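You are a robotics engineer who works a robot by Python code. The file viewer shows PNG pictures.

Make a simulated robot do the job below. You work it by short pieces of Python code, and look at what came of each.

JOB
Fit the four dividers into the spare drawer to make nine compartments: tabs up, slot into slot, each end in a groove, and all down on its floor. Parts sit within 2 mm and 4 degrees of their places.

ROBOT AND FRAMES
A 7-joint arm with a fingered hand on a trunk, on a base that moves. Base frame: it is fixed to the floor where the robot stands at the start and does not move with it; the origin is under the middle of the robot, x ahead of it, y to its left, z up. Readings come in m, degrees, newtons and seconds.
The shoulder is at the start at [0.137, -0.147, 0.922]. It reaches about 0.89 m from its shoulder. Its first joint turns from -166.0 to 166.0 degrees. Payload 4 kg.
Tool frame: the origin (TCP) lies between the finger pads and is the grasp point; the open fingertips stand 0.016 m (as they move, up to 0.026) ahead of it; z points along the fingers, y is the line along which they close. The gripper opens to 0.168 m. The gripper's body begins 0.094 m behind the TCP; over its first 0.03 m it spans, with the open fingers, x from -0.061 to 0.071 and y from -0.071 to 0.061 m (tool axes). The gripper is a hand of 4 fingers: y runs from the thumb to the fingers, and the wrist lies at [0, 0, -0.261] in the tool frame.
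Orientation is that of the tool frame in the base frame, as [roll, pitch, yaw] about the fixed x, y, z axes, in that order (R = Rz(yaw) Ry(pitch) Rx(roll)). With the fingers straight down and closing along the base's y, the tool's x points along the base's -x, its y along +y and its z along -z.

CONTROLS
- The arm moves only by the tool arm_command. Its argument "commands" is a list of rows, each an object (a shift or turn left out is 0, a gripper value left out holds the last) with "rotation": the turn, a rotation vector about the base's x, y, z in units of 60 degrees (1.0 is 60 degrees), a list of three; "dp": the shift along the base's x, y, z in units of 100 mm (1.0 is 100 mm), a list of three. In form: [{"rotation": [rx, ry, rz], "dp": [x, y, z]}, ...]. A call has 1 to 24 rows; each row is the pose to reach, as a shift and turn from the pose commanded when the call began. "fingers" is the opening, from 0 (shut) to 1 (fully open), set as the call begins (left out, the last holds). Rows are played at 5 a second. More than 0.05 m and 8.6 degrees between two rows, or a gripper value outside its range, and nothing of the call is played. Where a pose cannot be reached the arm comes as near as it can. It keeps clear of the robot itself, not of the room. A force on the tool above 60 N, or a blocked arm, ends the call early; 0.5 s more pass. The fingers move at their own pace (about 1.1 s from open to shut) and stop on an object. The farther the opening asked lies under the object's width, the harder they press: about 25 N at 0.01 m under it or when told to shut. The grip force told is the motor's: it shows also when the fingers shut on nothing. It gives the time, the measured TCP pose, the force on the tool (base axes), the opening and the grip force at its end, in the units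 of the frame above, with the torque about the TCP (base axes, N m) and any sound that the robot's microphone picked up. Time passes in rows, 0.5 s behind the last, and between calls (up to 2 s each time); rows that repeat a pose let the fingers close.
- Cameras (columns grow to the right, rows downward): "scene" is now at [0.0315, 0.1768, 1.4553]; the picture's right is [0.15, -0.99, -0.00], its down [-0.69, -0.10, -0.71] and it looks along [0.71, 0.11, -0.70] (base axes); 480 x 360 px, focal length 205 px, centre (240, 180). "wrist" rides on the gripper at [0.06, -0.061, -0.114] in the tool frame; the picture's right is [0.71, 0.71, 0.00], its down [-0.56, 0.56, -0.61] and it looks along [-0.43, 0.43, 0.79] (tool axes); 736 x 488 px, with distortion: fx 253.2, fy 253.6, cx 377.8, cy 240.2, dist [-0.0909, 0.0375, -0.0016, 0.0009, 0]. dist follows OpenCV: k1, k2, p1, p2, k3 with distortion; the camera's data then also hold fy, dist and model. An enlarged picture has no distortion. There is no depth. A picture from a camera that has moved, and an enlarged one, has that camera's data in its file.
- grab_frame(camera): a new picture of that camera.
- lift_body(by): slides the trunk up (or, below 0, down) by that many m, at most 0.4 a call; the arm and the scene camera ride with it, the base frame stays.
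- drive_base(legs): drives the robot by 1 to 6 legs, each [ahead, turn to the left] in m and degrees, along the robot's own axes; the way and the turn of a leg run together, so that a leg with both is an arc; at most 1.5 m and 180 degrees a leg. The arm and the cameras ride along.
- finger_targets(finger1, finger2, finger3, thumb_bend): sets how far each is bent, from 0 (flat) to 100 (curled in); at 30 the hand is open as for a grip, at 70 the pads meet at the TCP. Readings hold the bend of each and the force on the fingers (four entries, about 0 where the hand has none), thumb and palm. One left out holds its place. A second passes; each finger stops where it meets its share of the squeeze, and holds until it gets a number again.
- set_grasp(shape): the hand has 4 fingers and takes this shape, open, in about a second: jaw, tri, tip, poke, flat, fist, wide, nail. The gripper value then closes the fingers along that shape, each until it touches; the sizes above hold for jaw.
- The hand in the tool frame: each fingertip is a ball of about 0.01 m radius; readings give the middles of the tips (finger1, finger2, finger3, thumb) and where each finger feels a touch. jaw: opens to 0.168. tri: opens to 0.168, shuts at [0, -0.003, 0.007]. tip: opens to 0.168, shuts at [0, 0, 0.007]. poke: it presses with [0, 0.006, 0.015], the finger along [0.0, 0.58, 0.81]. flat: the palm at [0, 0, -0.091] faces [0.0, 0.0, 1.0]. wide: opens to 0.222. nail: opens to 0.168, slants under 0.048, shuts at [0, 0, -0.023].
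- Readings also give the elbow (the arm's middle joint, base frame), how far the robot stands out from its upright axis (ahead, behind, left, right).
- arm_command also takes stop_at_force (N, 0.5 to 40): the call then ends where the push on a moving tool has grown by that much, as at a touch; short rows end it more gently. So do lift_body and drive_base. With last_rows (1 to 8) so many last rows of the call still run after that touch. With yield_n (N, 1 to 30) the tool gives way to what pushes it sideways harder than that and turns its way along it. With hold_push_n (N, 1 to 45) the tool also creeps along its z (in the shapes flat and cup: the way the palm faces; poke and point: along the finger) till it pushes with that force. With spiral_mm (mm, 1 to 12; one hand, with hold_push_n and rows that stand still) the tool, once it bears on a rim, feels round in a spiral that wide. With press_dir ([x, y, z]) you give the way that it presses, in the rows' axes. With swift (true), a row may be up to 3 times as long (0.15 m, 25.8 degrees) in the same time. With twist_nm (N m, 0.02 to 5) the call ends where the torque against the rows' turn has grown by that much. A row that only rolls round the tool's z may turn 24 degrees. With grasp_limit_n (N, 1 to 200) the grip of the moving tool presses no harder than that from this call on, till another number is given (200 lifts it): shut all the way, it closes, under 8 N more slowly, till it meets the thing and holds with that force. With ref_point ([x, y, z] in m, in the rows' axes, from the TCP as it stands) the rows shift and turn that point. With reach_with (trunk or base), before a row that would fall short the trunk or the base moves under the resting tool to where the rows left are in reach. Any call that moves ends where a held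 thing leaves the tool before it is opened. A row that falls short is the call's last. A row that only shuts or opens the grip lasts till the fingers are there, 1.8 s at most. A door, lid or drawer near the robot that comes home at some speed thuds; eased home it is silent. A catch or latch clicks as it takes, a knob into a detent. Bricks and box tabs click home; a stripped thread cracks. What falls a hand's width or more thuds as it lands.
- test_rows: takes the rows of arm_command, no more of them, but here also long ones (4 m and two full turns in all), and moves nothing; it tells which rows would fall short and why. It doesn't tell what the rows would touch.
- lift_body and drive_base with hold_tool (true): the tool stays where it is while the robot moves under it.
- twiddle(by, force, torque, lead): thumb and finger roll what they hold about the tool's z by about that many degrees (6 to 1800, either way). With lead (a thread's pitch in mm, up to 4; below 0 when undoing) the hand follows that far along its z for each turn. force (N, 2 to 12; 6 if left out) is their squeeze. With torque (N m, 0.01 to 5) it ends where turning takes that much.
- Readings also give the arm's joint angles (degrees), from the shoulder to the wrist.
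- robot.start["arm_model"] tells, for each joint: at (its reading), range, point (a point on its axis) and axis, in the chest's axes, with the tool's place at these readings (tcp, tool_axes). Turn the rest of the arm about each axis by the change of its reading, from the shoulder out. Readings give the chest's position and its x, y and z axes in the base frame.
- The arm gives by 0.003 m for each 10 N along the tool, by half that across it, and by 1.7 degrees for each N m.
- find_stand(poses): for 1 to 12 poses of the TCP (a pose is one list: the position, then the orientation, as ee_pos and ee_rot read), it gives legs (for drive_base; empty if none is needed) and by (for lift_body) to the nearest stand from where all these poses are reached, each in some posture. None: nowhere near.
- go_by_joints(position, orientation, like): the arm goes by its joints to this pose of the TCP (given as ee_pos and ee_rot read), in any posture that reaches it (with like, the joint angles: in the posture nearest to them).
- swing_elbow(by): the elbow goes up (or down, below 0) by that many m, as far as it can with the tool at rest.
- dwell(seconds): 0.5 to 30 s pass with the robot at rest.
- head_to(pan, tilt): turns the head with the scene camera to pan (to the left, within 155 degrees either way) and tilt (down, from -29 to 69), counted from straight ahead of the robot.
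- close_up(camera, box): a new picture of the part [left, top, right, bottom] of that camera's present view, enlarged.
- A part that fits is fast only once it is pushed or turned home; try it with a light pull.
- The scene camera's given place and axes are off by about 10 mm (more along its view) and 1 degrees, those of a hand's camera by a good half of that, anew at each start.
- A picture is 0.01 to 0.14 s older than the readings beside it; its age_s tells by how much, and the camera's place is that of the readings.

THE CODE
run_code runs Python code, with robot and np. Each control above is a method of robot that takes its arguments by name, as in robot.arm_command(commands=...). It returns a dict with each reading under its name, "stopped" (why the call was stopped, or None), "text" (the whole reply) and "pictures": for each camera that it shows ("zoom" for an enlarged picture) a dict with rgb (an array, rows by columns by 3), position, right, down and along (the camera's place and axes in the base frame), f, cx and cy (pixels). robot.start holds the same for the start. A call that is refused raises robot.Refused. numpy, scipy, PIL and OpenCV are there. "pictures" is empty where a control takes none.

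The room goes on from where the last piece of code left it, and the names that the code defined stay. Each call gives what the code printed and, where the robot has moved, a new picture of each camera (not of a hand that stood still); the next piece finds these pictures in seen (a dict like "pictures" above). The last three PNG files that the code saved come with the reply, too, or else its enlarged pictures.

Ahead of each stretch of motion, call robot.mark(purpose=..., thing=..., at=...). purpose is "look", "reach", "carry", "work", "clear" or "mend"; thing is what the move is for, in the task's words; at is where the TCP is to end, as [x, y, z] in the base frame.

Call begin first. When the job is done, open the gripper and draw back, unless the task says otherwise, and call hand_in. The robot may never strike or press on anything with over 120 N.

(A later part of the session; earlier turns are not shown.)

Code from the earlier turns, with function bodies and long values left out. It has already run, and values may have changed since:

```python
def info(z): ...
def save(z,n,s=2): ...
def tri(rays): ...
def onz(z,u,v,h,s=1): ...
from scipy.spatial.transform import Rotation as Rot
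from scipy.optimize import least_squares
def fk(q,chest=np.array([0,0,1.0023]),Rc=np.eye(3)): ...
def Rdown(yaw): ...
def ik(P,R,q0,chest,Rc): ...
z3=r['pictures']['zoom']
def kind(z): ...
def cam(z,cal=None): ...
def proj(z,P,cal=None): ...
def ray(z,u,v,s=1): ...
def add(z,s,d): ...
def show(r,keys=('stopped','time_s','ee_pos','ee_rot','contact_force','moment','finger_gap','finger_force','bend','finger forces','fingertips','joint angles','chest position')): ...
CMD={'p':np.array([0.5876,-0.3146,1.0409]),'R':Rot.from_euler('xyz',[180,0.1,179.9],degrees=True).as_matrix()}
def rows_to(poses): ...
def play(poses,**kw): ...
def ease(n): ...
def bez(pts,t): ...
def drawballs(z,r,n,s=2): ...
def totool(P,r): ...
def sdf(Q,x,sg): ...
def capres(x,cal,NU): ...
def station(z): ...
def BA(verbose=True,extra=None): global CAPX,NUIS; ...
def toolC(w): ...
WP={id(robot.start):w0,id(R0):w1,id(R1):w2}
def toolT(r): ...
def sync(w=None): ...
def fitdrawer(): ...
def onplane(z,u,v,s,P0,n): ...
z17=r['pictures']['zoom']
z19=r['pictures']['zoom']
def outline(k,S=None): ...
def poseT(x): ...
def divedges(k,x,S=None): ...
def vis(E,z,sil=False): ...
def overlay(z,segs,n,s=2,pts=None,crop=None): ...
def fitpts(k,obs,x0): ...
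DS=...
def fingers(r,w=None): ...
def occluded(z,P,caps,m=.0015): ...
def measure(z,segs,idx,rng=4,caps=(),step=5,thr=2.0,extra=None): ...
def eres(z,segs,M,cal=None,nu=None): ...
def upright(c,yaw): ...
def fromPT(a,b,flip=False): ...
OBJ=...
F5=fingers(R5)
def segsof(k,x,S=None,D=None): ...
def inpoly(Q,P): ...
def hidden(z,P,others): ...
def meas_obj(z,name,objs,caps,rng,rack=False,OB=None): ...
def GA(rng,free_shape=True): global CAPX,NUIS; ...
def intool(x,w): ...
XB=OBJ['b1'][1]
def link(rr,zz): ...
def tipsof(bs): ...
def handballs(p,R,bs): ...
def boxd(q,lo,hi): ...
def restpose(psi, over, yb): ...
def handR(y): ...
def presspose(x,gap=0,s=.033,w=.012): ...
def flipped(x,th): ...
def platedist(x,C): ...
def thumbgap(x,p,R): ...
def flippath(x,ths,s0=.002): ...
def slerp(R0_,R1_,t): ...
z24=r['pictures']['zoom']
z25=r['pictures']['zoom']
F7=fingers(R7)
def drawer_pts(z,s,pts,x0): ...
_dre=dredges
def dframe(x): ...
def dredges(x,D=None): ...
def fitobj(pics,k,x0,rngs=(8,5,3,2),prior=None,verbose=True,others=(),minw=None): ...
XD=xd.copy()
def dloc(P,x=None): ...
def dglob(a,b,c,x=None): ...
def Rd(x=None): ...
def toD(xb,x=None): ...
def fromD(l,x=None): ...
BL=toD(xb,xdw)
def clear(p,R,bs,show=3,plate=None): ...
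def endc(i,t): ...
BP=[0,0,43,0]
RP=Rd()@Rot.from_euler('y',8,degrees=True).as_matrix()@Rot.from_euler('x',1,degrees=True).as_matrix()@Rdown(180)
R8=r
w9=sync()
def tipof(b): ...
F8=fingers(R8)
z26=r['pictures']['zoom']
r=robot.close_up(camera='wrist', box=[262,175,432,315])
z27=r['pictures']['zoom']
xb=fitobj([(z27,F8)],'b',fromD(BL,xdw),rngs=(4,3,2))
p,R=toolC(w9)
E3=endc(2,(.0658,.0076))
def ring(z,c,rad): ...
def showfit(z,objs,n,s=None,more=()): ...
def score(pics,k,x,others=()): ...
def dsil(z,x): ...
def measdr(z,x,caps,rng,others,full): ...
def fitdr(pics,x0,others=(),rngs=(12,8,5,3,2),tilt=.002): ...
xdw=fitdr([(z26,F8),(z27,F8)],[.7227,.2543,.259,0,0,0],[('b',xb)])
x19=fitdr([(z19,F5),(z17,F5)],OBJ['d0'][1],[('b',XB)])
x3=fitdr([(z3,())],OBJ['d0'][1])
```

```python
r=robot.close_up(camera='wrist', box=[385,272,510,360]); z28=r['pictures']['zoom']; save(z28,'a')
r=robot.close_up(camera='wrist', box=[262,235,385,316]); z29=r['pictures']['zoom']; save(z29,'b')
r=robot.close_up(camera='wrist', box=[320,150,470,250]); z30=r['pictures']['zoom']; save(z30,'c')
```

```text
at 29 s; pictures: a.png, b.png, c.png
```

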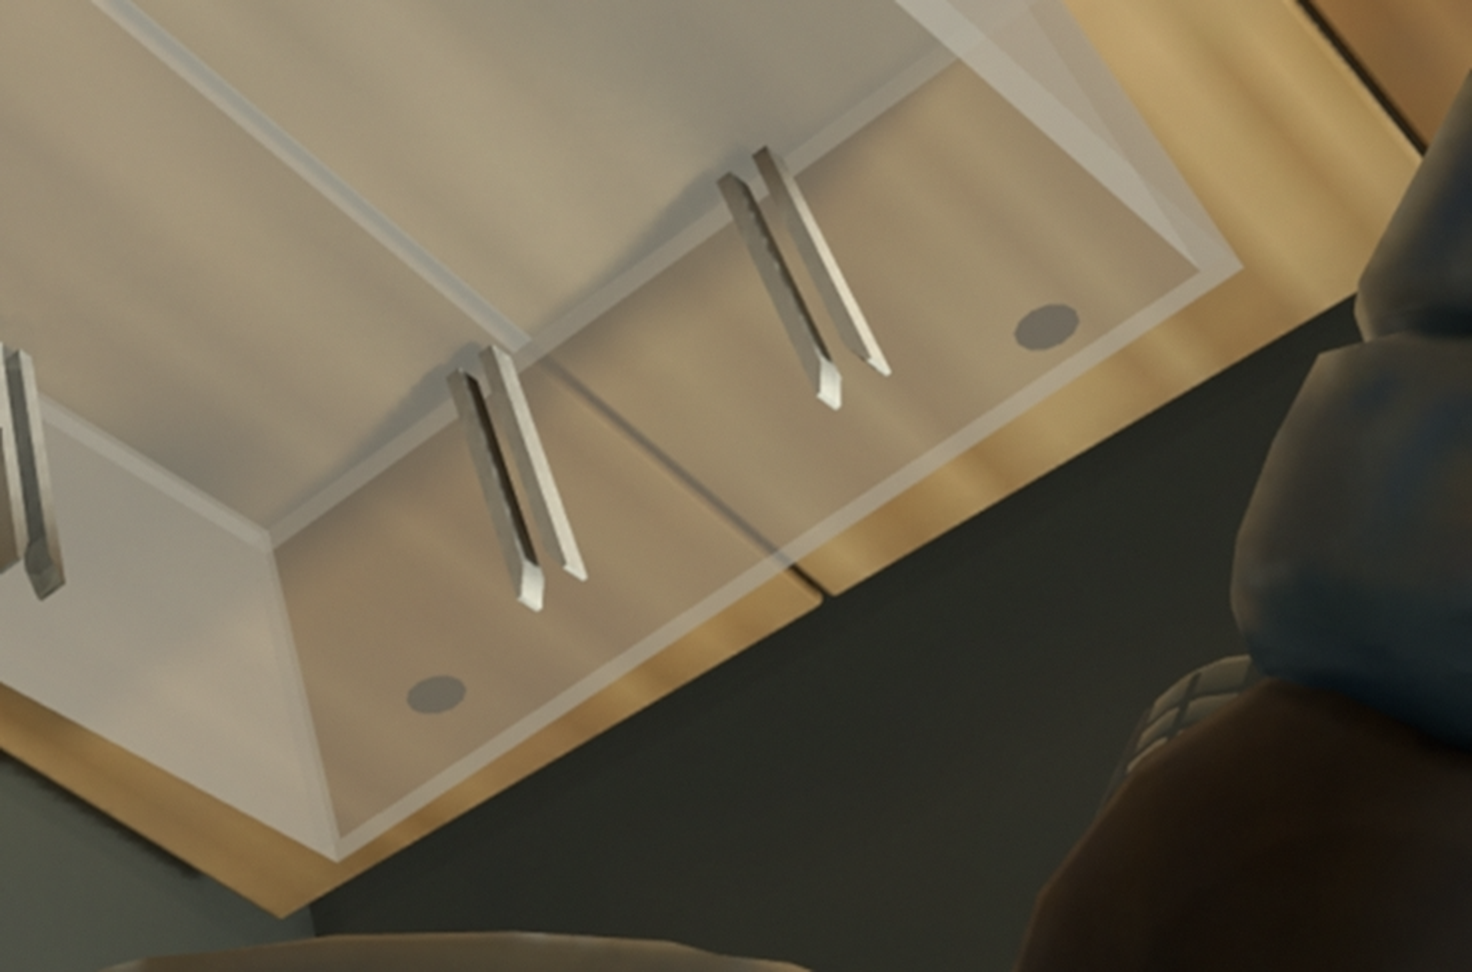

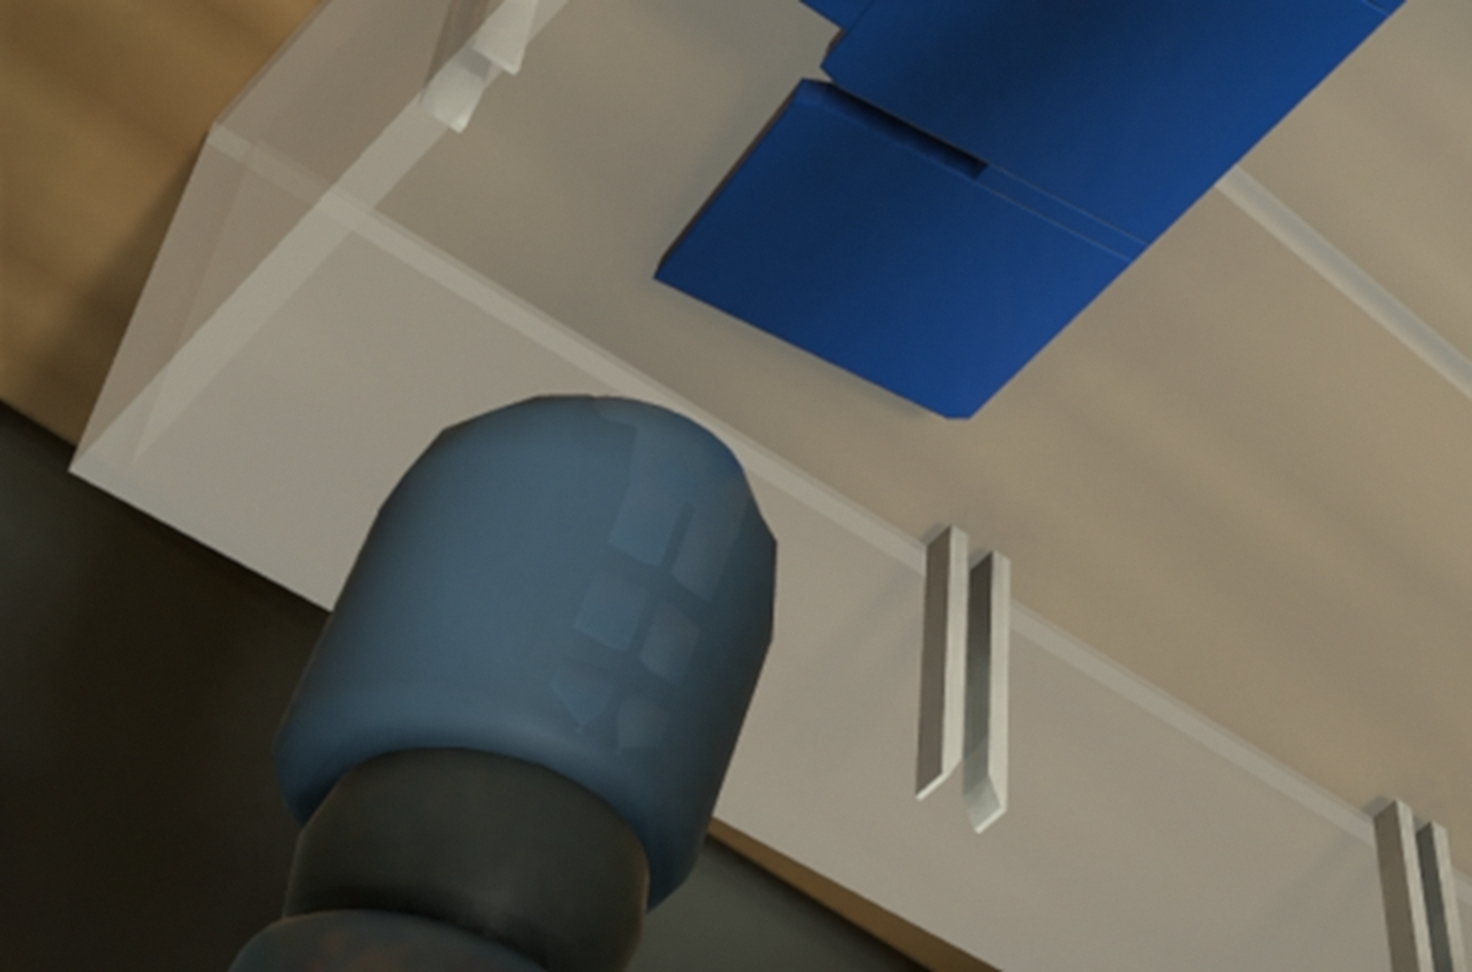

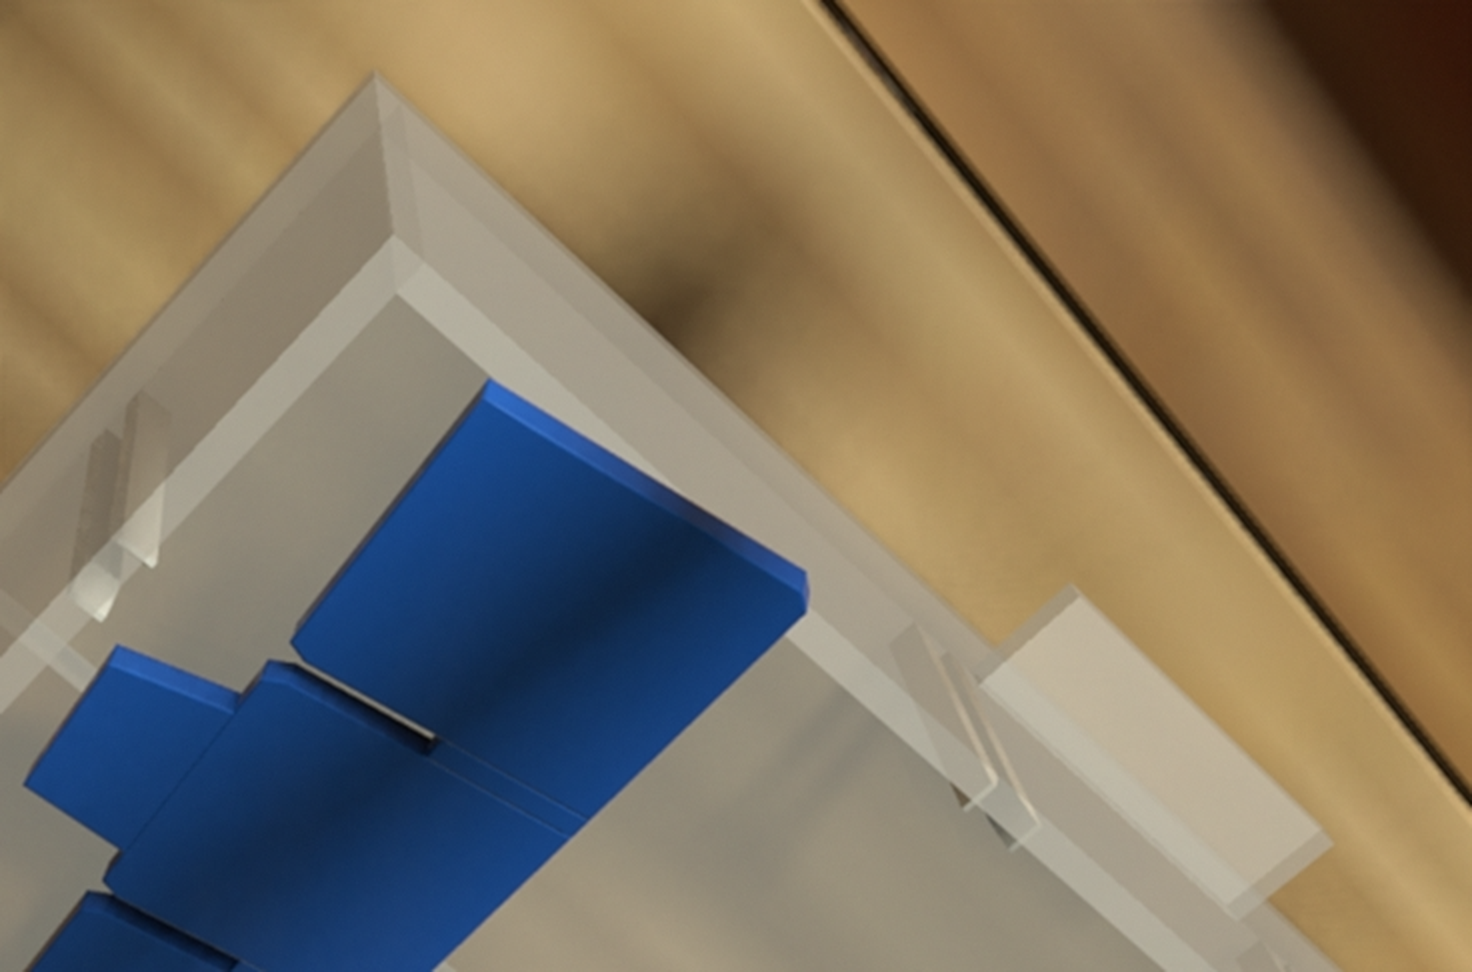

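```python
def dpt(n,D):
    w,l=D['W']/2,D['L']/2;wi,li=w-D['tw'],l-D['tw']
    if n[0]=='c':  # corner: c, level(b/t/i), F/B, L/R
        a,b=(wi,li) if n[1]=='i' else (w,l);return np.array([a*(1 if n[2]=='B' else -1),b*(1 if n[3]=='L' else -1),0 if n[1]=='b' else D['H']])
    wall,g,q,kind_=n;g=D[g] if isinstance(g,str) else g*D['gs']
    d,u,z={'tw':(0,D['ro'],D['rh']),'ti':(D['rd'],D['ro'],D['rh']),'bo':(D['rd'],D['ro'],D['tf']),'bi':(D['rd'],D['ri'],D['tf'])}[kind_]
    return np.array({'B':(wi-d,g+q*u,z),'F':(-wi+d,g+q*u,z),'L':(g+q*u,li-d,z),'R':(g+q*u,-li+d,z)}[wall])
DP=[(0,z30,2,{'cbFR':(376,71),'ctFR':(394,235),'ciFR':(397,291),('R',-1,-1,'ti'):(154,566),('R',-1,-1,'tw'):(116,539),('R',-1,1,'ti'):(103,620),('F','g2',-1,'ti'):(965,809),('F','g2',1,'ti'):(1012,849)}),
(0,z29,2,{'ctBR':(70,469),'cbBR':(213,125),('B','g2',-1,'ti'):(943,775),('B','g2',-1,'tw'):(918,798),('B','g2',1,'ti'):(1004,812),('B','g2',1,'tw'):(979,832),('B','g2',-1,'bo'):(952,526),('B','g2',1,'bi'):(995,550),('B','g2',1,'bo'):(1011,561),('R',1,-1,'ti'):(516,73),('R',1,1,'ti'):(460,132)}),
(0,z28,2,{'ctFL':(1243,267),'ciFL':(1199,268),'ctBL':(338,861),'ciBL':(340,838),('L',-1,-1,'tw'):(889,375),('L',-1,1,'ti'):(817,397),('L',-1,1,'tw'):(838,409),('L',1,-1,'tw'):(586,579),('L',1,1,'ti'):(517,598),('L',1,1,'tw'):(539,611),('L',-1,-1,'bo'):(766,146),('L',-1,-1,'bi'):(752,155),('L',-1,1,'bi'):(730,172),('L',-1,1,'bo'):(717,181),('L',1,-1,'bo'):(494,345),('L',1,-1,'bi'):(479,354),('L',1,1,'bi'):(460,369),('L',1,1,'bo'):(446,378),('B','g1',1,'tw'):(42,600),('B','g1',1,'ti'):(64,583)}),
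(1,z17,2,{'cbFR':(495,68),'ctFR':(418,121),'ciFR':(440,158)}),
(1,z19,2,{'ctFL':(1284,487),'ciFL':(1258,493),'ctBL':(943,914),'cbFL':(1181,398),('L',-1,-1,'tw'):(1127,612),('L',-1,1,'tw'):(1107,638),('L',1,-1,'tw'):(1016,757),('L',1,1,'tw'):(1000,779)}),
(2,z3,3,{'ctBL':(106,245),'ctBR':(1150,161),'ctFR':(1289,691),'cbFL':(149,948),'cbFR':(1262,847),'ciFR':(1267,675)})]
KK=['L','W','H','tw','rd','rh','ri','ro','g1','g2','gs','tf']
def f(x):
    D=dict(DS,**dict(zip(KK,x[18:])));res=[]
    for i,z,s,d in DP:
        p_,R_=dframe(x[6*i:6*i+6]);res+=[(proj(z,p_+R_@dpt(n,D))[0]*s-uv)/1.5 for n,uv in d.items()]
    return np.concatenate(res+[[(D['g1']-.042)/.0001,(D['g2']+.016)/.0001,(D['gs']-.02)/.0001,(D['L']-2*D['tw']-.1802)/.0003],x[15:18]/[.001,.002,.002]])
s=least_squares(f,np.r_[xdw,x19,x3,[DS[k] for k in KK]],loss='soft_l1',x_scale=.001);print(s.x[:18].reshape(3,6));print(dict(zip(KK,np.round(s.x[18:]*1000,2))));print(np.round(s.fun,1))
```

```text
[[ 0.7239  0.2544  0.2591 -0.0017 -0.0013  0.0035]
 [ 0.7268  0.2545  0.2741 -0.0022  0.0003  0.0079]
 [ 0.7263  0.2556  0.2737 -0.      0.0003 -0.0003]]
{'L': np.float64(186.07), 'W': np.float64(116.07), 'H': np.float64(43.28), 'tw': np.float64(2.97), 'rd': np.float64(3.41), 'rh': np.float64(33.49), 'ri': np.float64(1.56), 'ro': np.float64(3.33), 'g1': np.float64(42.02), 'g2': np.float64(-16.0), 'gs': np.float64(20.02), 'tf': np.float64(2.45)}
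[-1.2 -0.3 -0.2 -0.4 -0.3  1.   0.6 -0.9  3.2 -0.4 -0.8  0.6 -0.7  0.5 -0.2  1.8  0.2  0.1  0.3  0.2  0.3  0.8 -0.5  0.5  0.4 -0.7 -0.4  0.7  0.4  0.1 -1.1
  0.9 -2.  -0.5  0.8 -1.3  0.4 -0.6  0.1 -0.6  1.1  1.1 -0.7 -0.3 -0.4 -0.2  0.5 -0.9  0.8 -1.3 -0.5  0.1  0.2 -0.2  1.2  0.3 -0.3 -0.1 -0.6  0.4  0.4  0.5
  0.2 -0.1  0.6 -0.  -2.   0.1  0.3 -0.3 -0.6 -0.5  1.1 -0.9 -0.9  0.4 -0.2  0.4  0.2  0.2 -0.2 -0.6  0.1  0.4 -0.3 -0.2  0.1  2.2 -0.2 -0.1 -0.4 -0.8  0.3
 -0.2  0.2 -0.   0.3  0.2 -0.  -0.   0.2  0.2  0.3  0.5  0.1 -0.8 -0.8  0.1  0.  -1.5  0.   1.   0.2  0.   0.2 -0.2 -0.   0.2 -0.1]
at 29 s; pictures: none, as the robot has not moved
```

```python
DS.update(zip(KK,s.x[18:]));DS['rc']=.0035
_E0=_dre([0,0,0],dict(DS,zt=0));_A=np.array([e[0] for e in _E0]);_B=np.array([e[1] for e in _E0])
def fitdr(pics,x0,others=(),rngs=(12,8,5,3,2),tilt=.003):
    x=np.array(x0,float);w_=kind(pics[0][0])=='wrist';x[3:]=[-.0015*w_,0,0]
    for rng in rngs:
        MS=[(z,measdr(z,x,caps,rng*(1.3 if w_ else .6),others,rng<=3)) for z,caps in pics]
        def f(y): E=dredges(y);return np.concatenate([eres(z,E,M)*.5 for z,M in MS]+[(y[3:]-[-.0015*w_,0,0])/(np.array([.0015,tilt,tilt]) if w_ else np.array([.00005,.0002,.0002]))])
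        s=least_squares(f,x,loss='soft_l1',f_scale=max(rng/8,.4),x_scale=[.001,.001,.01,.001,.01,.01]);x=s.x
    print('drawer',[(len(M),round(float(np.median(np.abs(eres(z,dredges(x),M)))),2)) for z,M in MS],x,round(np.degrees(x[2]),2));return x
xdw=fitdr([(z26,F8),(z27,F8)],s.x[:6],[('b',xb)],rngs=(4,3,2));XD=xdw
BL=toD(xb);p,R=toolC(w9);print(BL,'pusher',dloc(p+R@E3))
pb,Rb=poseT(BL)
for s_,w_ in outline('b')[[0,2,4,12,13,14,-1]]: print(round(s_,4),round(w_,4),pb+Rb@[s_,0,w_])
RP=Rd()@Rot.from_euler('y',13,degrees=True).as_matrix()@Rot.from_euler('x',1,degrees=True).as_matrix()@Rdown(180)
W=[(.0205,-.0725,.060),(.0205,-.0725,.048),(.0205,-.0725,.038),(.0205,-.0725,.031),(.0205,-.0725,.0275),(.0175,-.0725,.026),(.0145,-.072,.0245),(.012,-.070,.023),(.010,-.066,.0215),(.008,-.061,.020),(.006,-.055,.019),(.004,-.049,.0185),(.002,-.044,.0185)]
poses=[]
for i,c in enumerate(W):
    R_=slerp(CMD['R'],RP,min(1,(i+1)/2));poses.append((dglob(*c)-R_@E3,R_));print(c,clear(*poses[-1],BP,3,xb))
```

```text
drawer [(216, 0.13), (134, 0.24)] [ 0.724   0.2544  0.2585 -0.0015 -0.0007  0.002 ] 14.81
[-0.0113 -0.0407  0.0274  0.6418 -2.1184  2.0326] pusher [ 0.02   -0.0733  0.0735]
-0.0546 0.0017 [ 0.0381 -0.0311  0.0063]
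0.0532 0.0 [-0.0592 -0.0518  0.0478]
0.0546 0.0296 [-0.0548 -0.081   0.046 ]
0.01 0.0405 [-0.0125 -0.0824  0.028 ]
-0.01 0.0405 [ 0.0054 -0.0783  0.0203]
-0.012 0.0296 [ 0.0051 -0.0671  0.0204]
-0.0546 0.0296 [ 0.0435 -0.0583  0.0041]
(0.0205, -0.0725, 0.06) [((2, 'right'), np.float64(11.9)), ((2, 'ribs'), np.float64(17.2)), ((2, 'back'), np.float64(26.0))]
(0.0205, -0.0725, 0.048) [((2, 'right'), np.float64(5.7)), ((2, 'ribs'), np.float64(7.4)), ((2, 'plate'), np.float64(18.0))]
(0.0205, -0.0725, 0.038) [((2, 'ribs'), np.float64(2.1)), ((2, 'right'), np.float64(4.9)), ((2, 'plate'), np.float64(9.7))]
(0.0205, -0.0725, 0.031) [((2, 'ribs'), np.float64(1.4)), ((2, 'plate'), np.float64(4.0)), ((2, 'right'), np.float64(4.9))]
(0.0205, -0.0725, 0.0275) [((2, 'plate'), np.float64(1.3)), ((2, 'ribs'), np.float64(1.3)), ((2, 'right'), np.float64(4.9))]
(0.0175, -0.0725, 0.026) [((2, 'plate'), np.float64(-0.8)), ((2, 'ribs'), np.float64(1.3)), ((2, 'right'), np.float64(4.9))]
(0.0145, -0.072, 0.0245) [((2, 'plate'), np.float64(-3.6)), ((2, 'ribs'), np.float64(1.8)), ((2, 'right'), np.float64(5.4))]
(0.012, -0.07, 0.023) [((2, 'plate'), np.float64(-6.9)), ((2, 'ribs'), np.float64(3.8)), ((2, 'right'), np.float64(7.4))]
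(0.01, -0.066, 0.0215) [((2, 'plate'), np.float64(-10.6)), ((2, 'floor'), np.float64(6.2)), ((2, 'ribs'), np.float64(7.9))]
(0.008, -0.061, 0.02) [((2, 'plate'), np.float64(-12.5)), ((2, 'floor'), np.float64(4.7)), ((1, 'front'), np.float64(7.3))]
(0.006, -0.055, 0.019) [((2, 'plate'), np.float64(-12.5)), ((2, 'floor'), np.float64(3.7)), ((1, 'front'), np.float64(6.2))]
(0.004, -0.049, 0.0185) [((2, 'plate'), np.float64(-11.7)), ((2, 'floor'), np.float64(3.2)), ((1, 'front'), np.float64(5.7))]
(0.002, -0.044, 0.0185) [((2, 'plate'), np.float64(-11.5)), ((2, 'floor'), np.float64(3.2)), ((1, 'front'), np.float64(5.7))]
at 29 s; pictures: none, as the robot has not moved
```

```python
W=[(.0205,-.0722,.060),(.0205,-.0722,.048),(.0205,-.0722,.038),(.0205,-.0722,.031),(.0205,-.0722,.0275),(.020,-.069,.0275),(.0195,-.066,.0277),(.019,-.063,.028),(.019,-.063,.028),(.020,-.068,.028),(.021,-.0715,.026),(.021,-.0715,.0195)]
poses=[]
for i,c in enumerate(W):
    R_=slerp(CMD['R'],RP,min(1,(i+1)/2));poses.append((dglob(*c)-R_@E3,R_))
robot.mark(purpose='mend', thing='fallen blue divider', at=poses[-1][0].tolist())
r=play(poses,stop_at_force=3); show(r); print(r.get('touch')); R9=r; w10=sync(); WP[id(R9)]=w10;F9=fingers(R9)
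def box_of(w,P,m=12):
    uv=proj(w,P);a=np.maximum(uv.min(0)-m,0);b=np.minimum(uv.max(0)+m,[w['rgb'].shape[1],w['rgb'].shape[0]]);return [int(a[0]),int(a[1]),int(b[0]),int(b[1])]
def zoomD(w): return robot.close_up(camera=kind(w),box=box_of(w,[dglob(a,b,c) for a in (-.058,.058) for b in (-.093,.093) for c in (0,.044)],8 if kind(w)=='wrist' else 3))['pictures']['zoom']
def zoomB(w,x,k='b',m=18): p_,R_=poseT(x);return robot.close_up(camera=kind(w),box=box_of(w,[p_+R_@[a,0,b] for a,b in outline(k)],m))['pictures']['zoom']
z31=zoomD(w10);z32=zoomB(w10,xb)
xdw=fitdr([(z31,F9),(z32,F9)],XD,[('b',xb)]);p,R=toolC(w10);print('pusher',dloc(p+R@E3,xdw))
showfit(z31,[('b',fromD(BL,xdw)),('d',xdw)],'a',more=ring(z31,p+R@E3,.0122));save(z32,'b')
```

```text
stopped None
time_s 32.2
ee_pos [0.6986, 0.1764, 0.8418]
ee_rot [179.3, -13.1, -165.5]
contact_force [-0.8, 0.3, 0.3]
moment [0.02, 0.01, -0.04]
finger_gap 0.1635
finger_force 0.1
bend [1.0, 0.0, 43.0, 0.0]
finger forces [0.0, 0.1, 0.0, 0.0, 0.1, 0.1]
fingertips [[0.1257, 0.0004, -0.0154], [-0.0002, 0.1283, -0.017], [-0.0658, -0.0003, 0.0076], [0.0004, -0.126, -0.0151]]
joint angles [10.5, -41.0, 24.8, 99.0, -11.8, 68.0, -63.4]
chest position [0.1974, -0.0004, 1.0016]
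EXTRA ["joints allow a turn about the tool's z of: [260.0, -180.0]"]
None
tool [0.6983 0.1744 0.8417] [ 179.2   -13.03 -165.53]
drawer [(147, 0.2), (95, 0.27)] [ 0.7235  0.2547  0.2598 -0.0009  0.0047  0.005 ] 14.88
pusher [ 0.0211 -0.0714  0.0204]
at 32 s; pictures: scene, wrist, a.png, b.png
```

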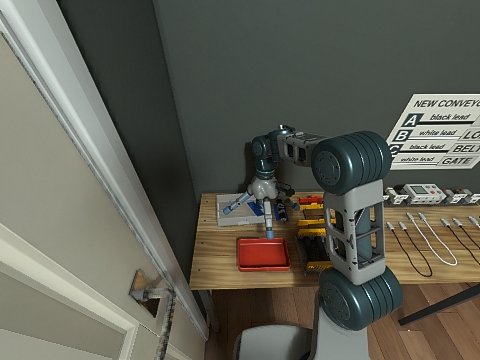

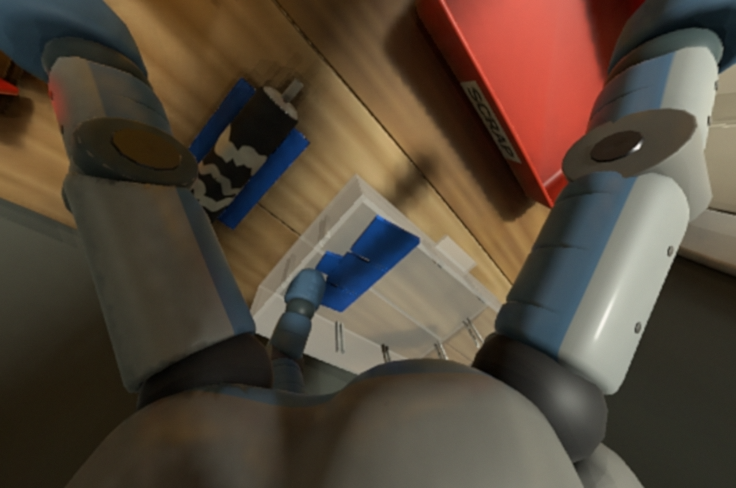

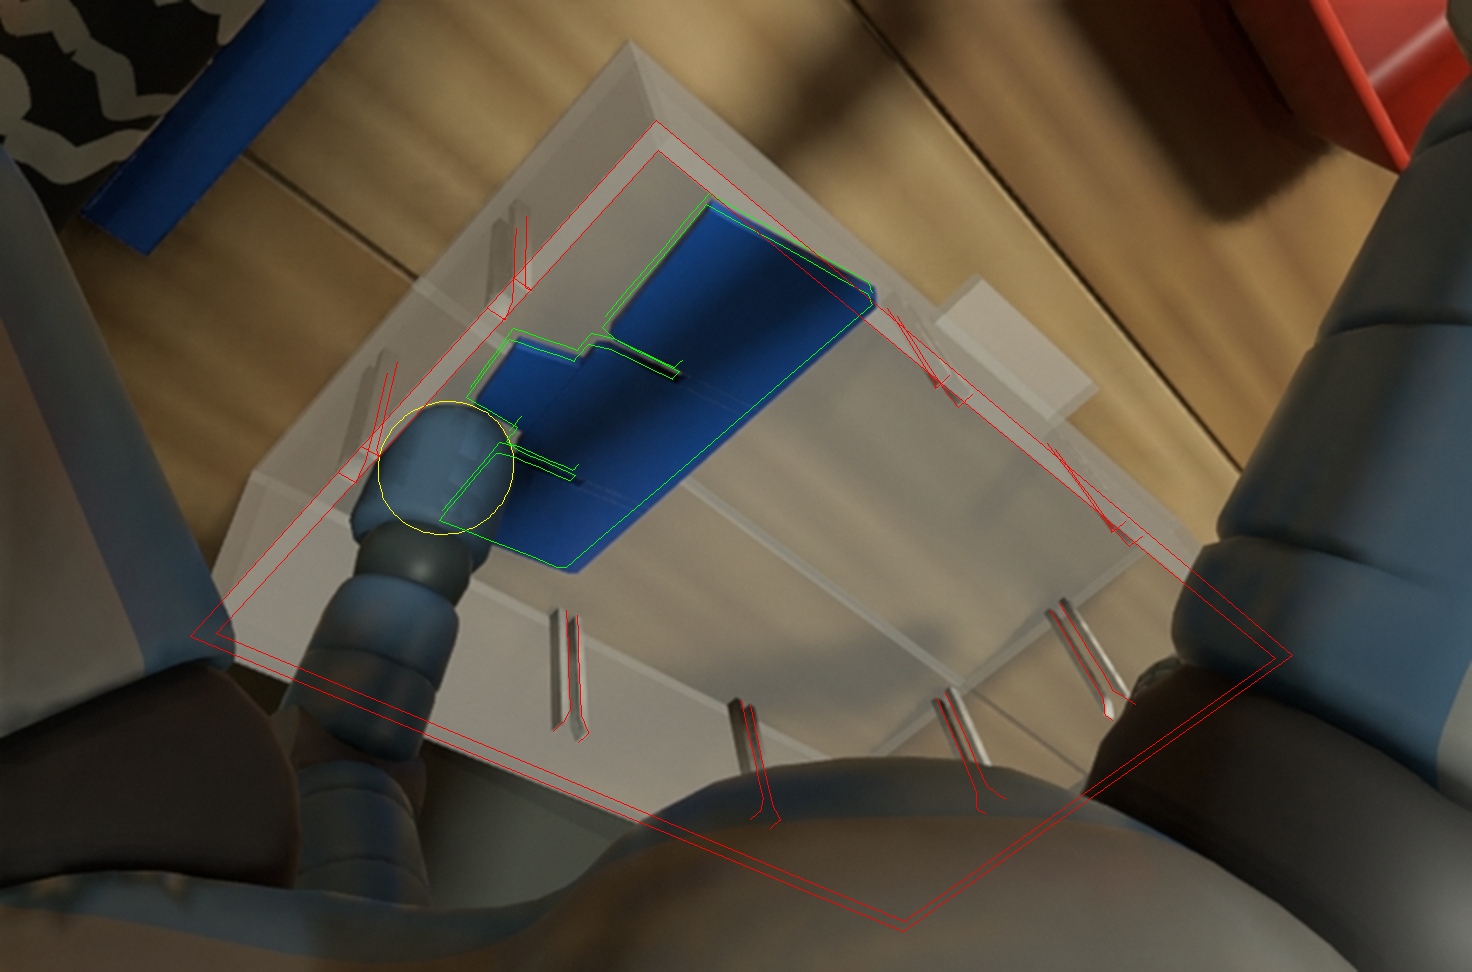

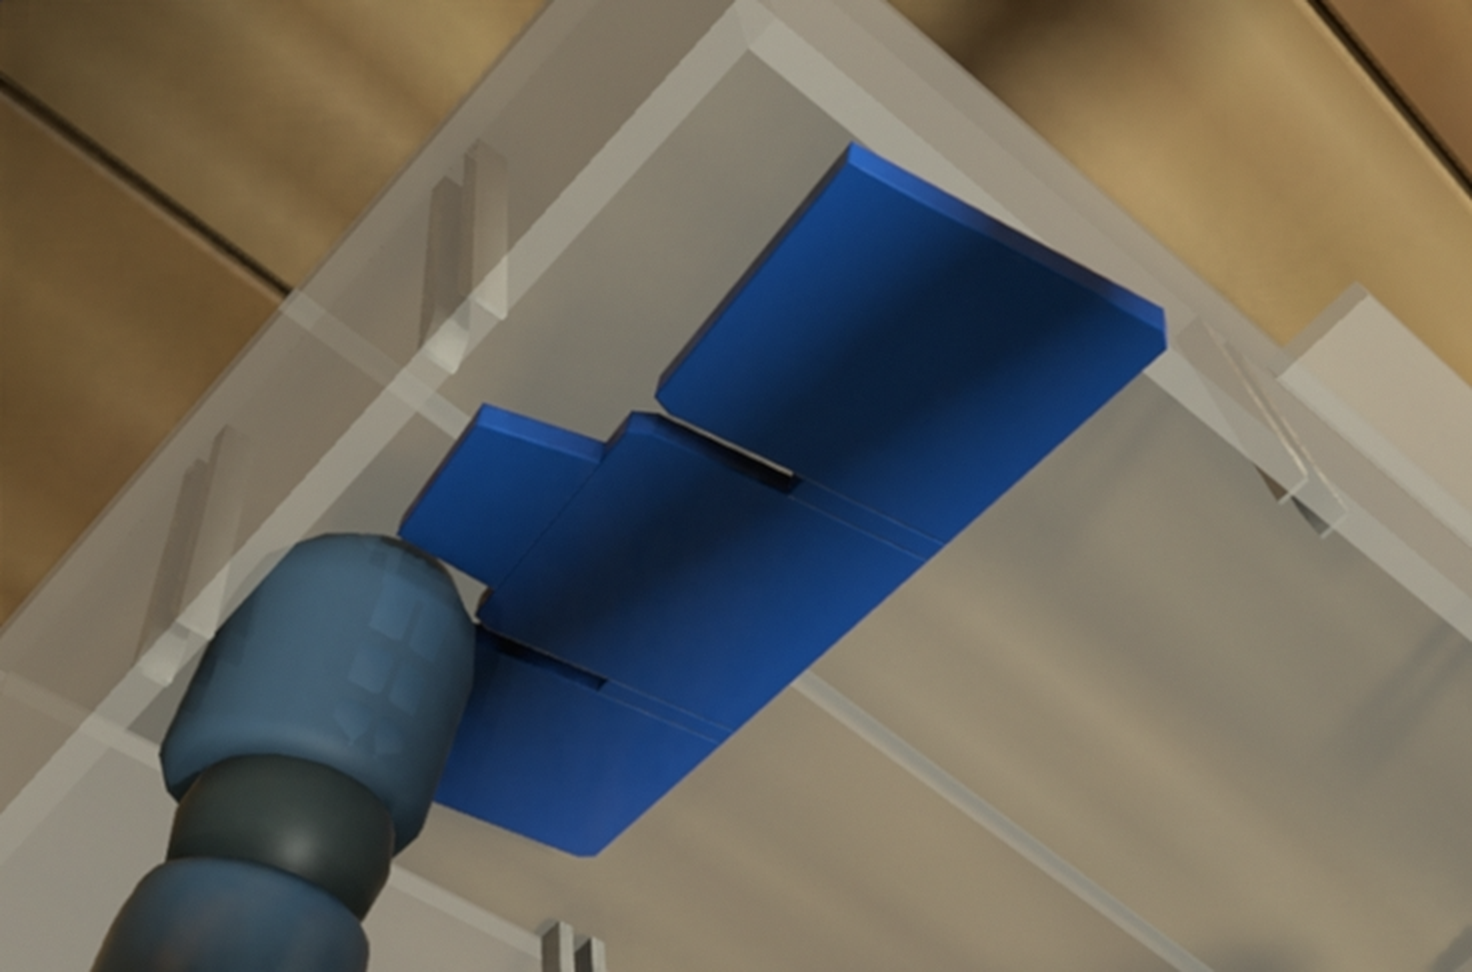

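```python
XD=xdw
W=[(.018,-.0712,.020),(.0145,-.070,.0203),(.012,-.067,.0205),(.0105,-.063,.0205),(.009,-.058,.0205),(.0075,-.053,.0205),(.006,-.048,.0205),(.0045,-.044,.0205),(.0035,-.041,.0205)]
poses=[(dglob(*c)-RP@E3,RP) for c in W];print(clear(*poses[-1],BP,4))
robot.mark(purpose='mend', thing='fallen blue divider', at=poses[-1][0].tolist())
r=play(poses,stop_at_force=3); show(r); print(r.get('touch')); R10=r; w11=sync(); WP[id(R10)]=w11;F10=fingers(R10)
z33=zoomD(w11);z34=zoomB(w11,restpose(30,.012,-.045),m=25)
xdw=fitdr([(z33,F10)],XD,[('b',restpose(30,.012,-.045))]);p,R=toolC(w11);print('pusher',dloc(p+R@E3,xdw))
showfit(z33,[('d',xdw)],'a',more=ring(z33,p+R@E3,.0122));save(z34,'b')
```

```text
[((2, 'floor'), np.float64(5.2)), ((1, 'front'), np.float64(6.8)), ((1, 'left'), np.float64(7.0)), ((3, 'roller'), np.float64(9.5))]
stopped None
time_s 34.5
ee_pos [0.6756, 0.2001, 0.8412]
ee_rot [178.7, -13.0, -164.9]
contact_force [-0.1, 1.1, 0.7]
moment [0.02, -0.02, -0.04]
finger_gap 0.1635
finger_force 0.1
bend [1.0, 0.0, 43.0, 0.0]
finger forces [0.1, 0.0, 0.0, 0.0, 0.1, 0.1]
fingertips [[0.1257, 0.0004, -0.0154], [-0.0002, 0.1283, -0.017], [-0.0658, -0.0003, 0.0076], [0.0004, -0.126, -0.0151]]
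joint angles [8.4, -42.6, 23.0, 102.1, -13.6, 66.2, -58.8]
chest position [0.1973, -0.0004, 1.0016]
EXTRA ["joints allow a turn about the tool's z of: [260.0, -180.0]"]
None
tool [0.674  0.1998 0.8404] [ 178.75  -12.98 -164.79]
drawer [(125, 0.13)] [ 0.7233  0.2547  0.2626 -0.0008 -0.0001  0.    ] 15.05
pusher [ 0.0044 -0.0398  0.0185]
at 35 s; pictures: scene, wrist, a.png, b.png
```

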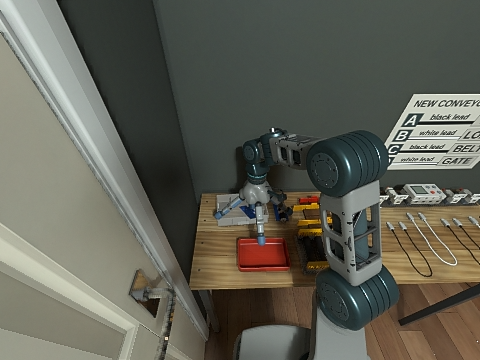

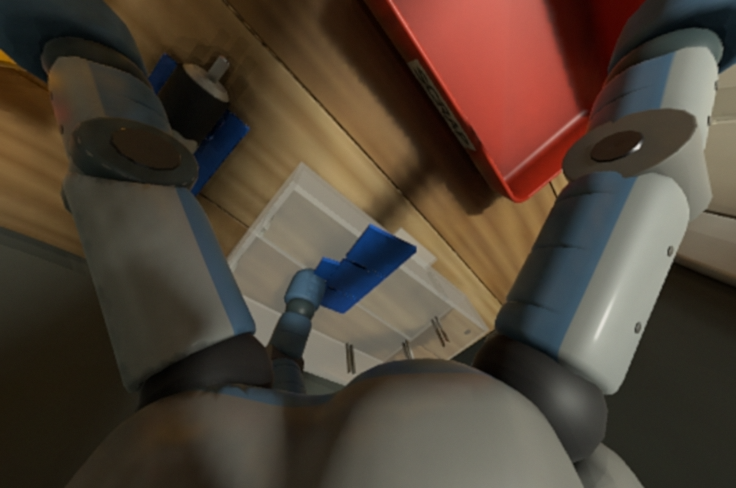

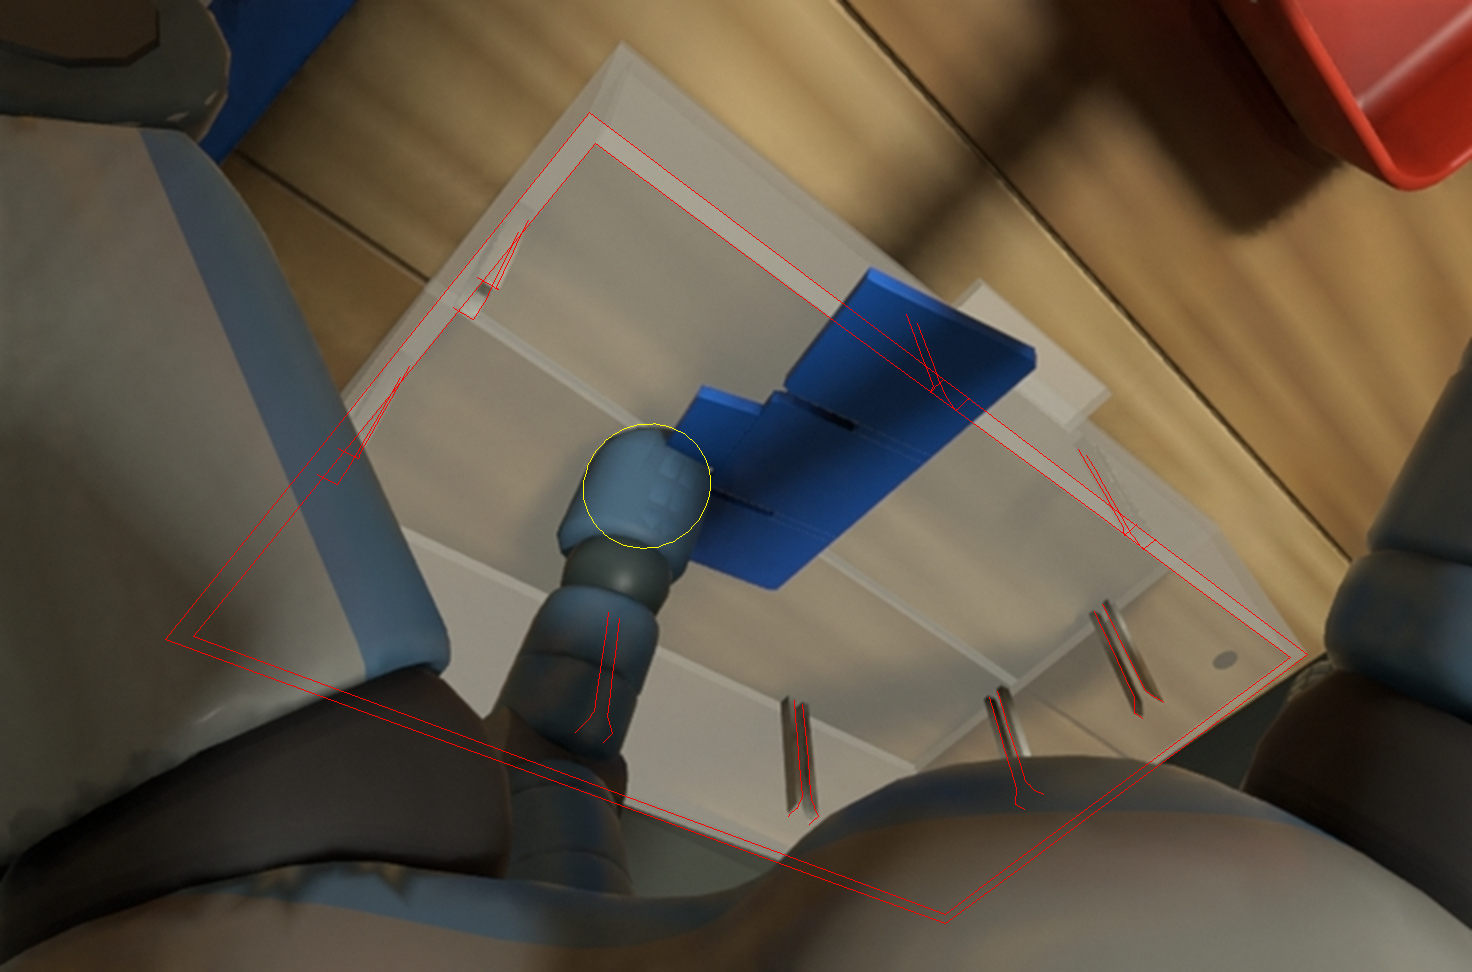

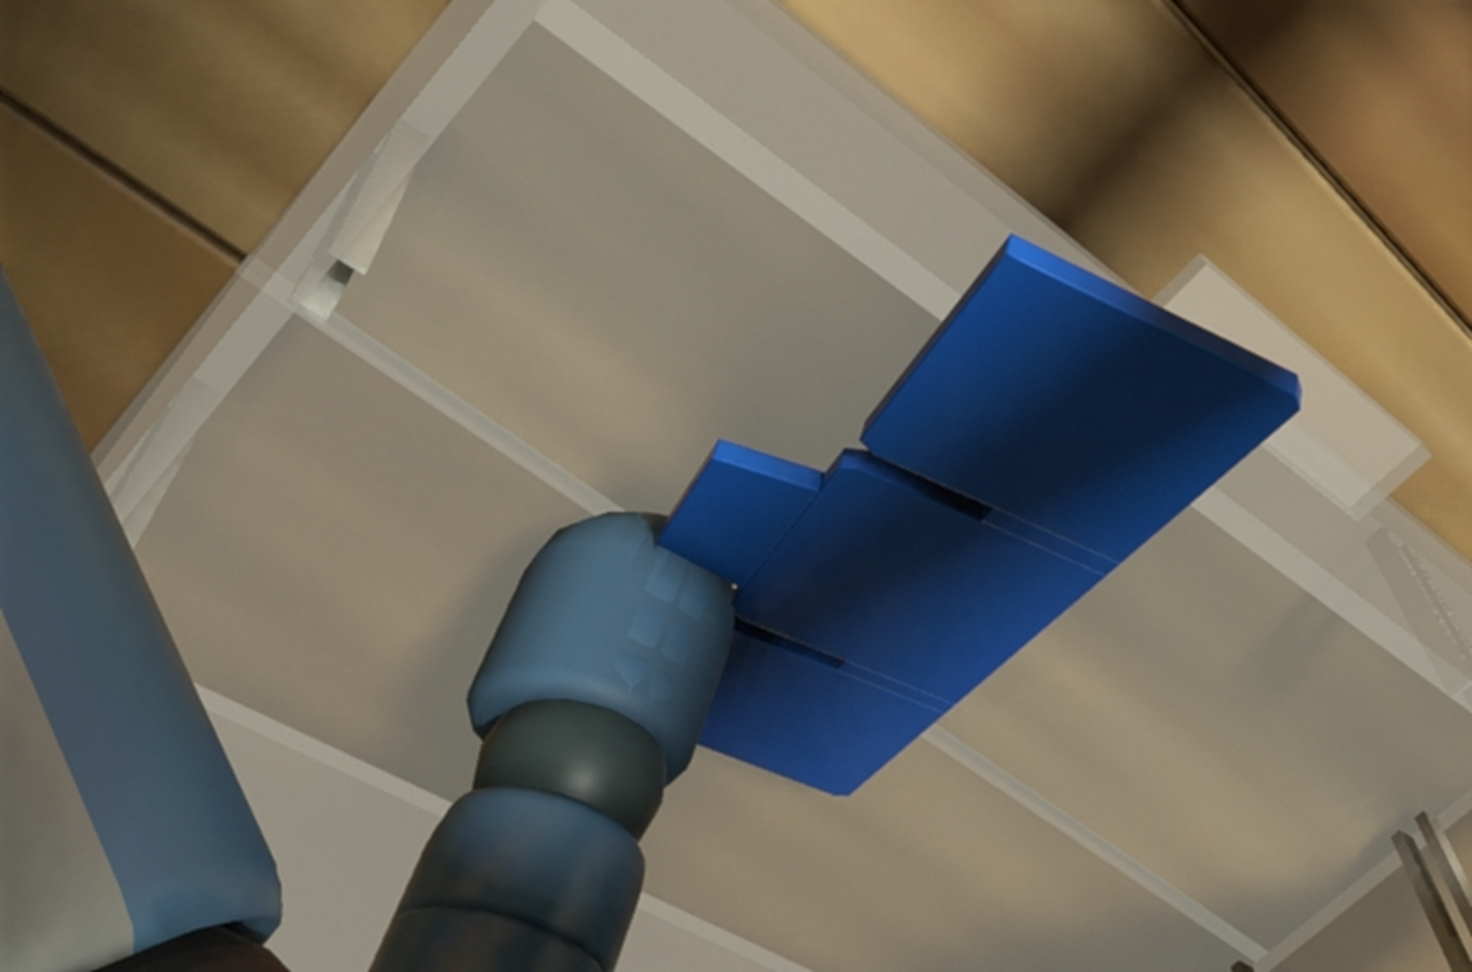

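```python
XD=xdw;h=-.0012
ob=[(z34,2,(.0546,h,.0296),(1006,252)),(z34,2,(.0546,h,.0017),(1299,392)),(z34,2,(.01,h,.0405),(715,456)),(z34,2,(-.01,h,.0405),(660,541)),(z34,2,(.0226,h,.0296),(862,440)),(z34,2,(-.0532,h,0),(849,794))]
xb=fitpts('b',ob,fromD(BL));xb=fitobj([(z34,F10)],'b',xb,rngs=(3,2));BL=toD(xb)
def describe(BL):
    pb,Rb=poseT(BL);print('heading',np.degrees(np.arctan2(-Rb[1,0],-Rb[0,0])),'slope',np.degrees(np.arcsin(Rb[2,0])),'width rise',np.degrees(np.arcsin(Rb[2,2])))
    for s_,w_ in outline('b')[[0,2,4,12,13,14,-1]]: print(round(s_,4),round(w_,4),pb+Rb@[s_,0,w_])
describe(BL);p,R=toolC(w11);tip=p+R@R10['fingertips'][2];print('tip',dloc(tip),'dist',platedist(xb,tip),'end',platedist(xb,p+R@E3))
pb,Rb=poseT(xb);print((tip-pb)@Rb)
showfit(z34,[('b',xb),('d',XD)],'a')
```

```text
pts [ 2.6 -0.6 -1.8  0.8 -0.4 -0.3 -1.5  0.7 -0.9 -0.4  2.1 -0.2]
fit b [(188, 0.15)] sd [0.0001 0.0001 0.0002 0.0022 0.0033 0.0023]
heading 17.9119090892026 slope 25.95396966979003 width rise -7.216411431198561
-0.0546 0.0017 [0.02   0.0049 0.007 ]
0.0532 0.0 [-0.0726 -0.0233  0.0544]
0.0546 0.0296 [-0.0665 -0.0521  0.0513]
0.01 0.0405 [-0.0257 -0.0502  0.0304]
-0.01 0.0405 [-0.0086 -0.0447  0.0217]
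-0.012 0.0296 [-0.0096 -0.0336  0.0222]
-0.0546 0.0296 [ 0.0269 -0.0218  0.0035]
tip [ 0.0005 -0.0401  0.0181] dist [0.0094] end [0.01]
[-0.0206 -0.001   0.0388]
at 35 s; pictures: a.png
```

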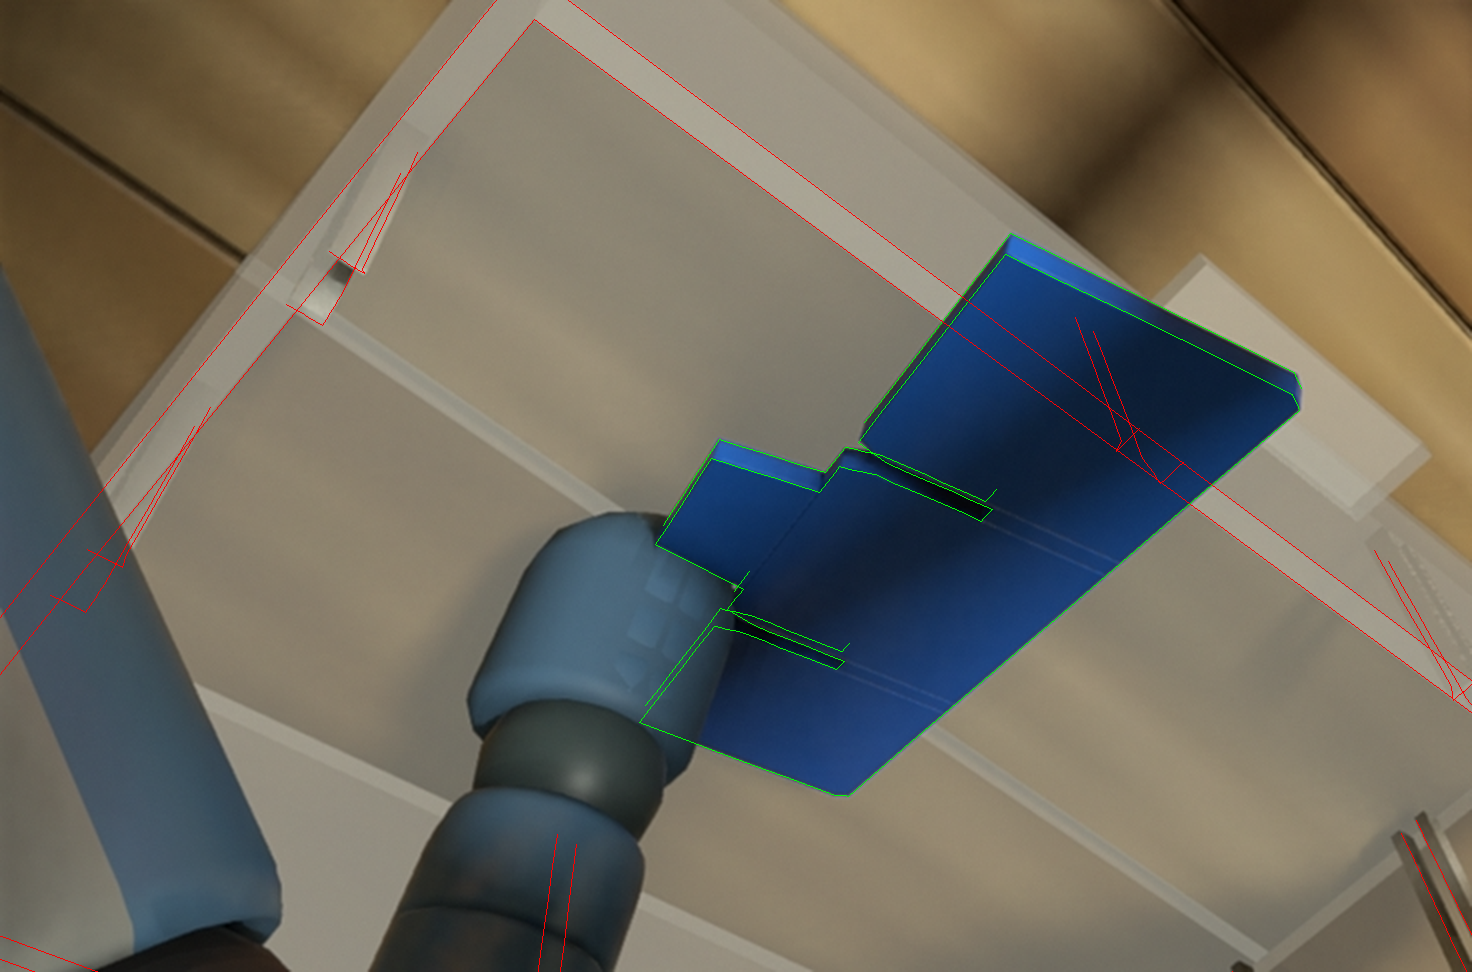

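```python
c0=dloc(CMD['p']+CMD['R']@E3)
poses=[(CMD['p']+Rd()@np.array(d),CMD['R']) for d in ([.002,-.0005,0],[.004,-.001,0])]
robot.mark(purpose='mend', thing='fallen blue divider', at=poses[-1][0].tolist())
r=play(poses); show(r,('stopped','ee_pos','finger forces')); R11=r; w12=sync(); WP[id(R11)]=w12;F11=fingers(R11)
z35=zoomD(w12);z36=zoomB(w12,xb)
xdw=fitdr([(z35,F11)],XD,[('b',xb)],rngs=(6,4,3,2));XD=xdw
xb=fitobj([(z36,F11)],'b',fromD(BL),rngs=(8,5,3,2));BL=toD(xb);describe(BL)
p,R=toolC(w12);tip=p+R@R11['fingertips'][2];print('tip',dloc(tip),'dist',platedist(xb,tip))
showfit(z36,[('b',xb),('d',XD)],'a')
```

```text
stopped None
ee_pos [0.6797, 0.1993, 0.8423]
finger forces [0.0, 0.1, 0.0, 0.0, 0.1, 0.0]
EXTRA ["joints allow a turn about the tool's z of: [260.0, -180.0]"]
tool [0.6787 0.2007 0.8425] [ 178.65  -12.96 -164.84]
drawer [(126, 0.09)] [ 0.7233  0.2555  0.2611  0.0005  0.0002 -0.0001] 14.96
fit b [(245, 0.18)] sd [0.0001 0.0001 0.0001 0.0017 0.0024 0.0017]
heading 17.96513534241579 slope 25.954399003207786 width rise -7.385141867118834
-0.0546 0.0017 [0.02   0.005  0.0071]
0.0532 0.0 [-0.0726 -0.0233  0.0545]
0.0546 0.0296 [-0.0665 -0.0521  0.0513]
0.01 0.0405 [-0.0257 -0.0502  0.0304]
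-0.01 0.0405 [-0.0086 -0.0447  0.0216]
-0.012 0.0296 [-0.0096 -0.0336  0.0222]
-0.0546 0.0296 [ 0.0269 -0.0218  0.0035]
tip [ 0.0052 -0.0413  0.019 ] dist [0.0118]
at 35 s; pictures: scene, wrist, a.png
```

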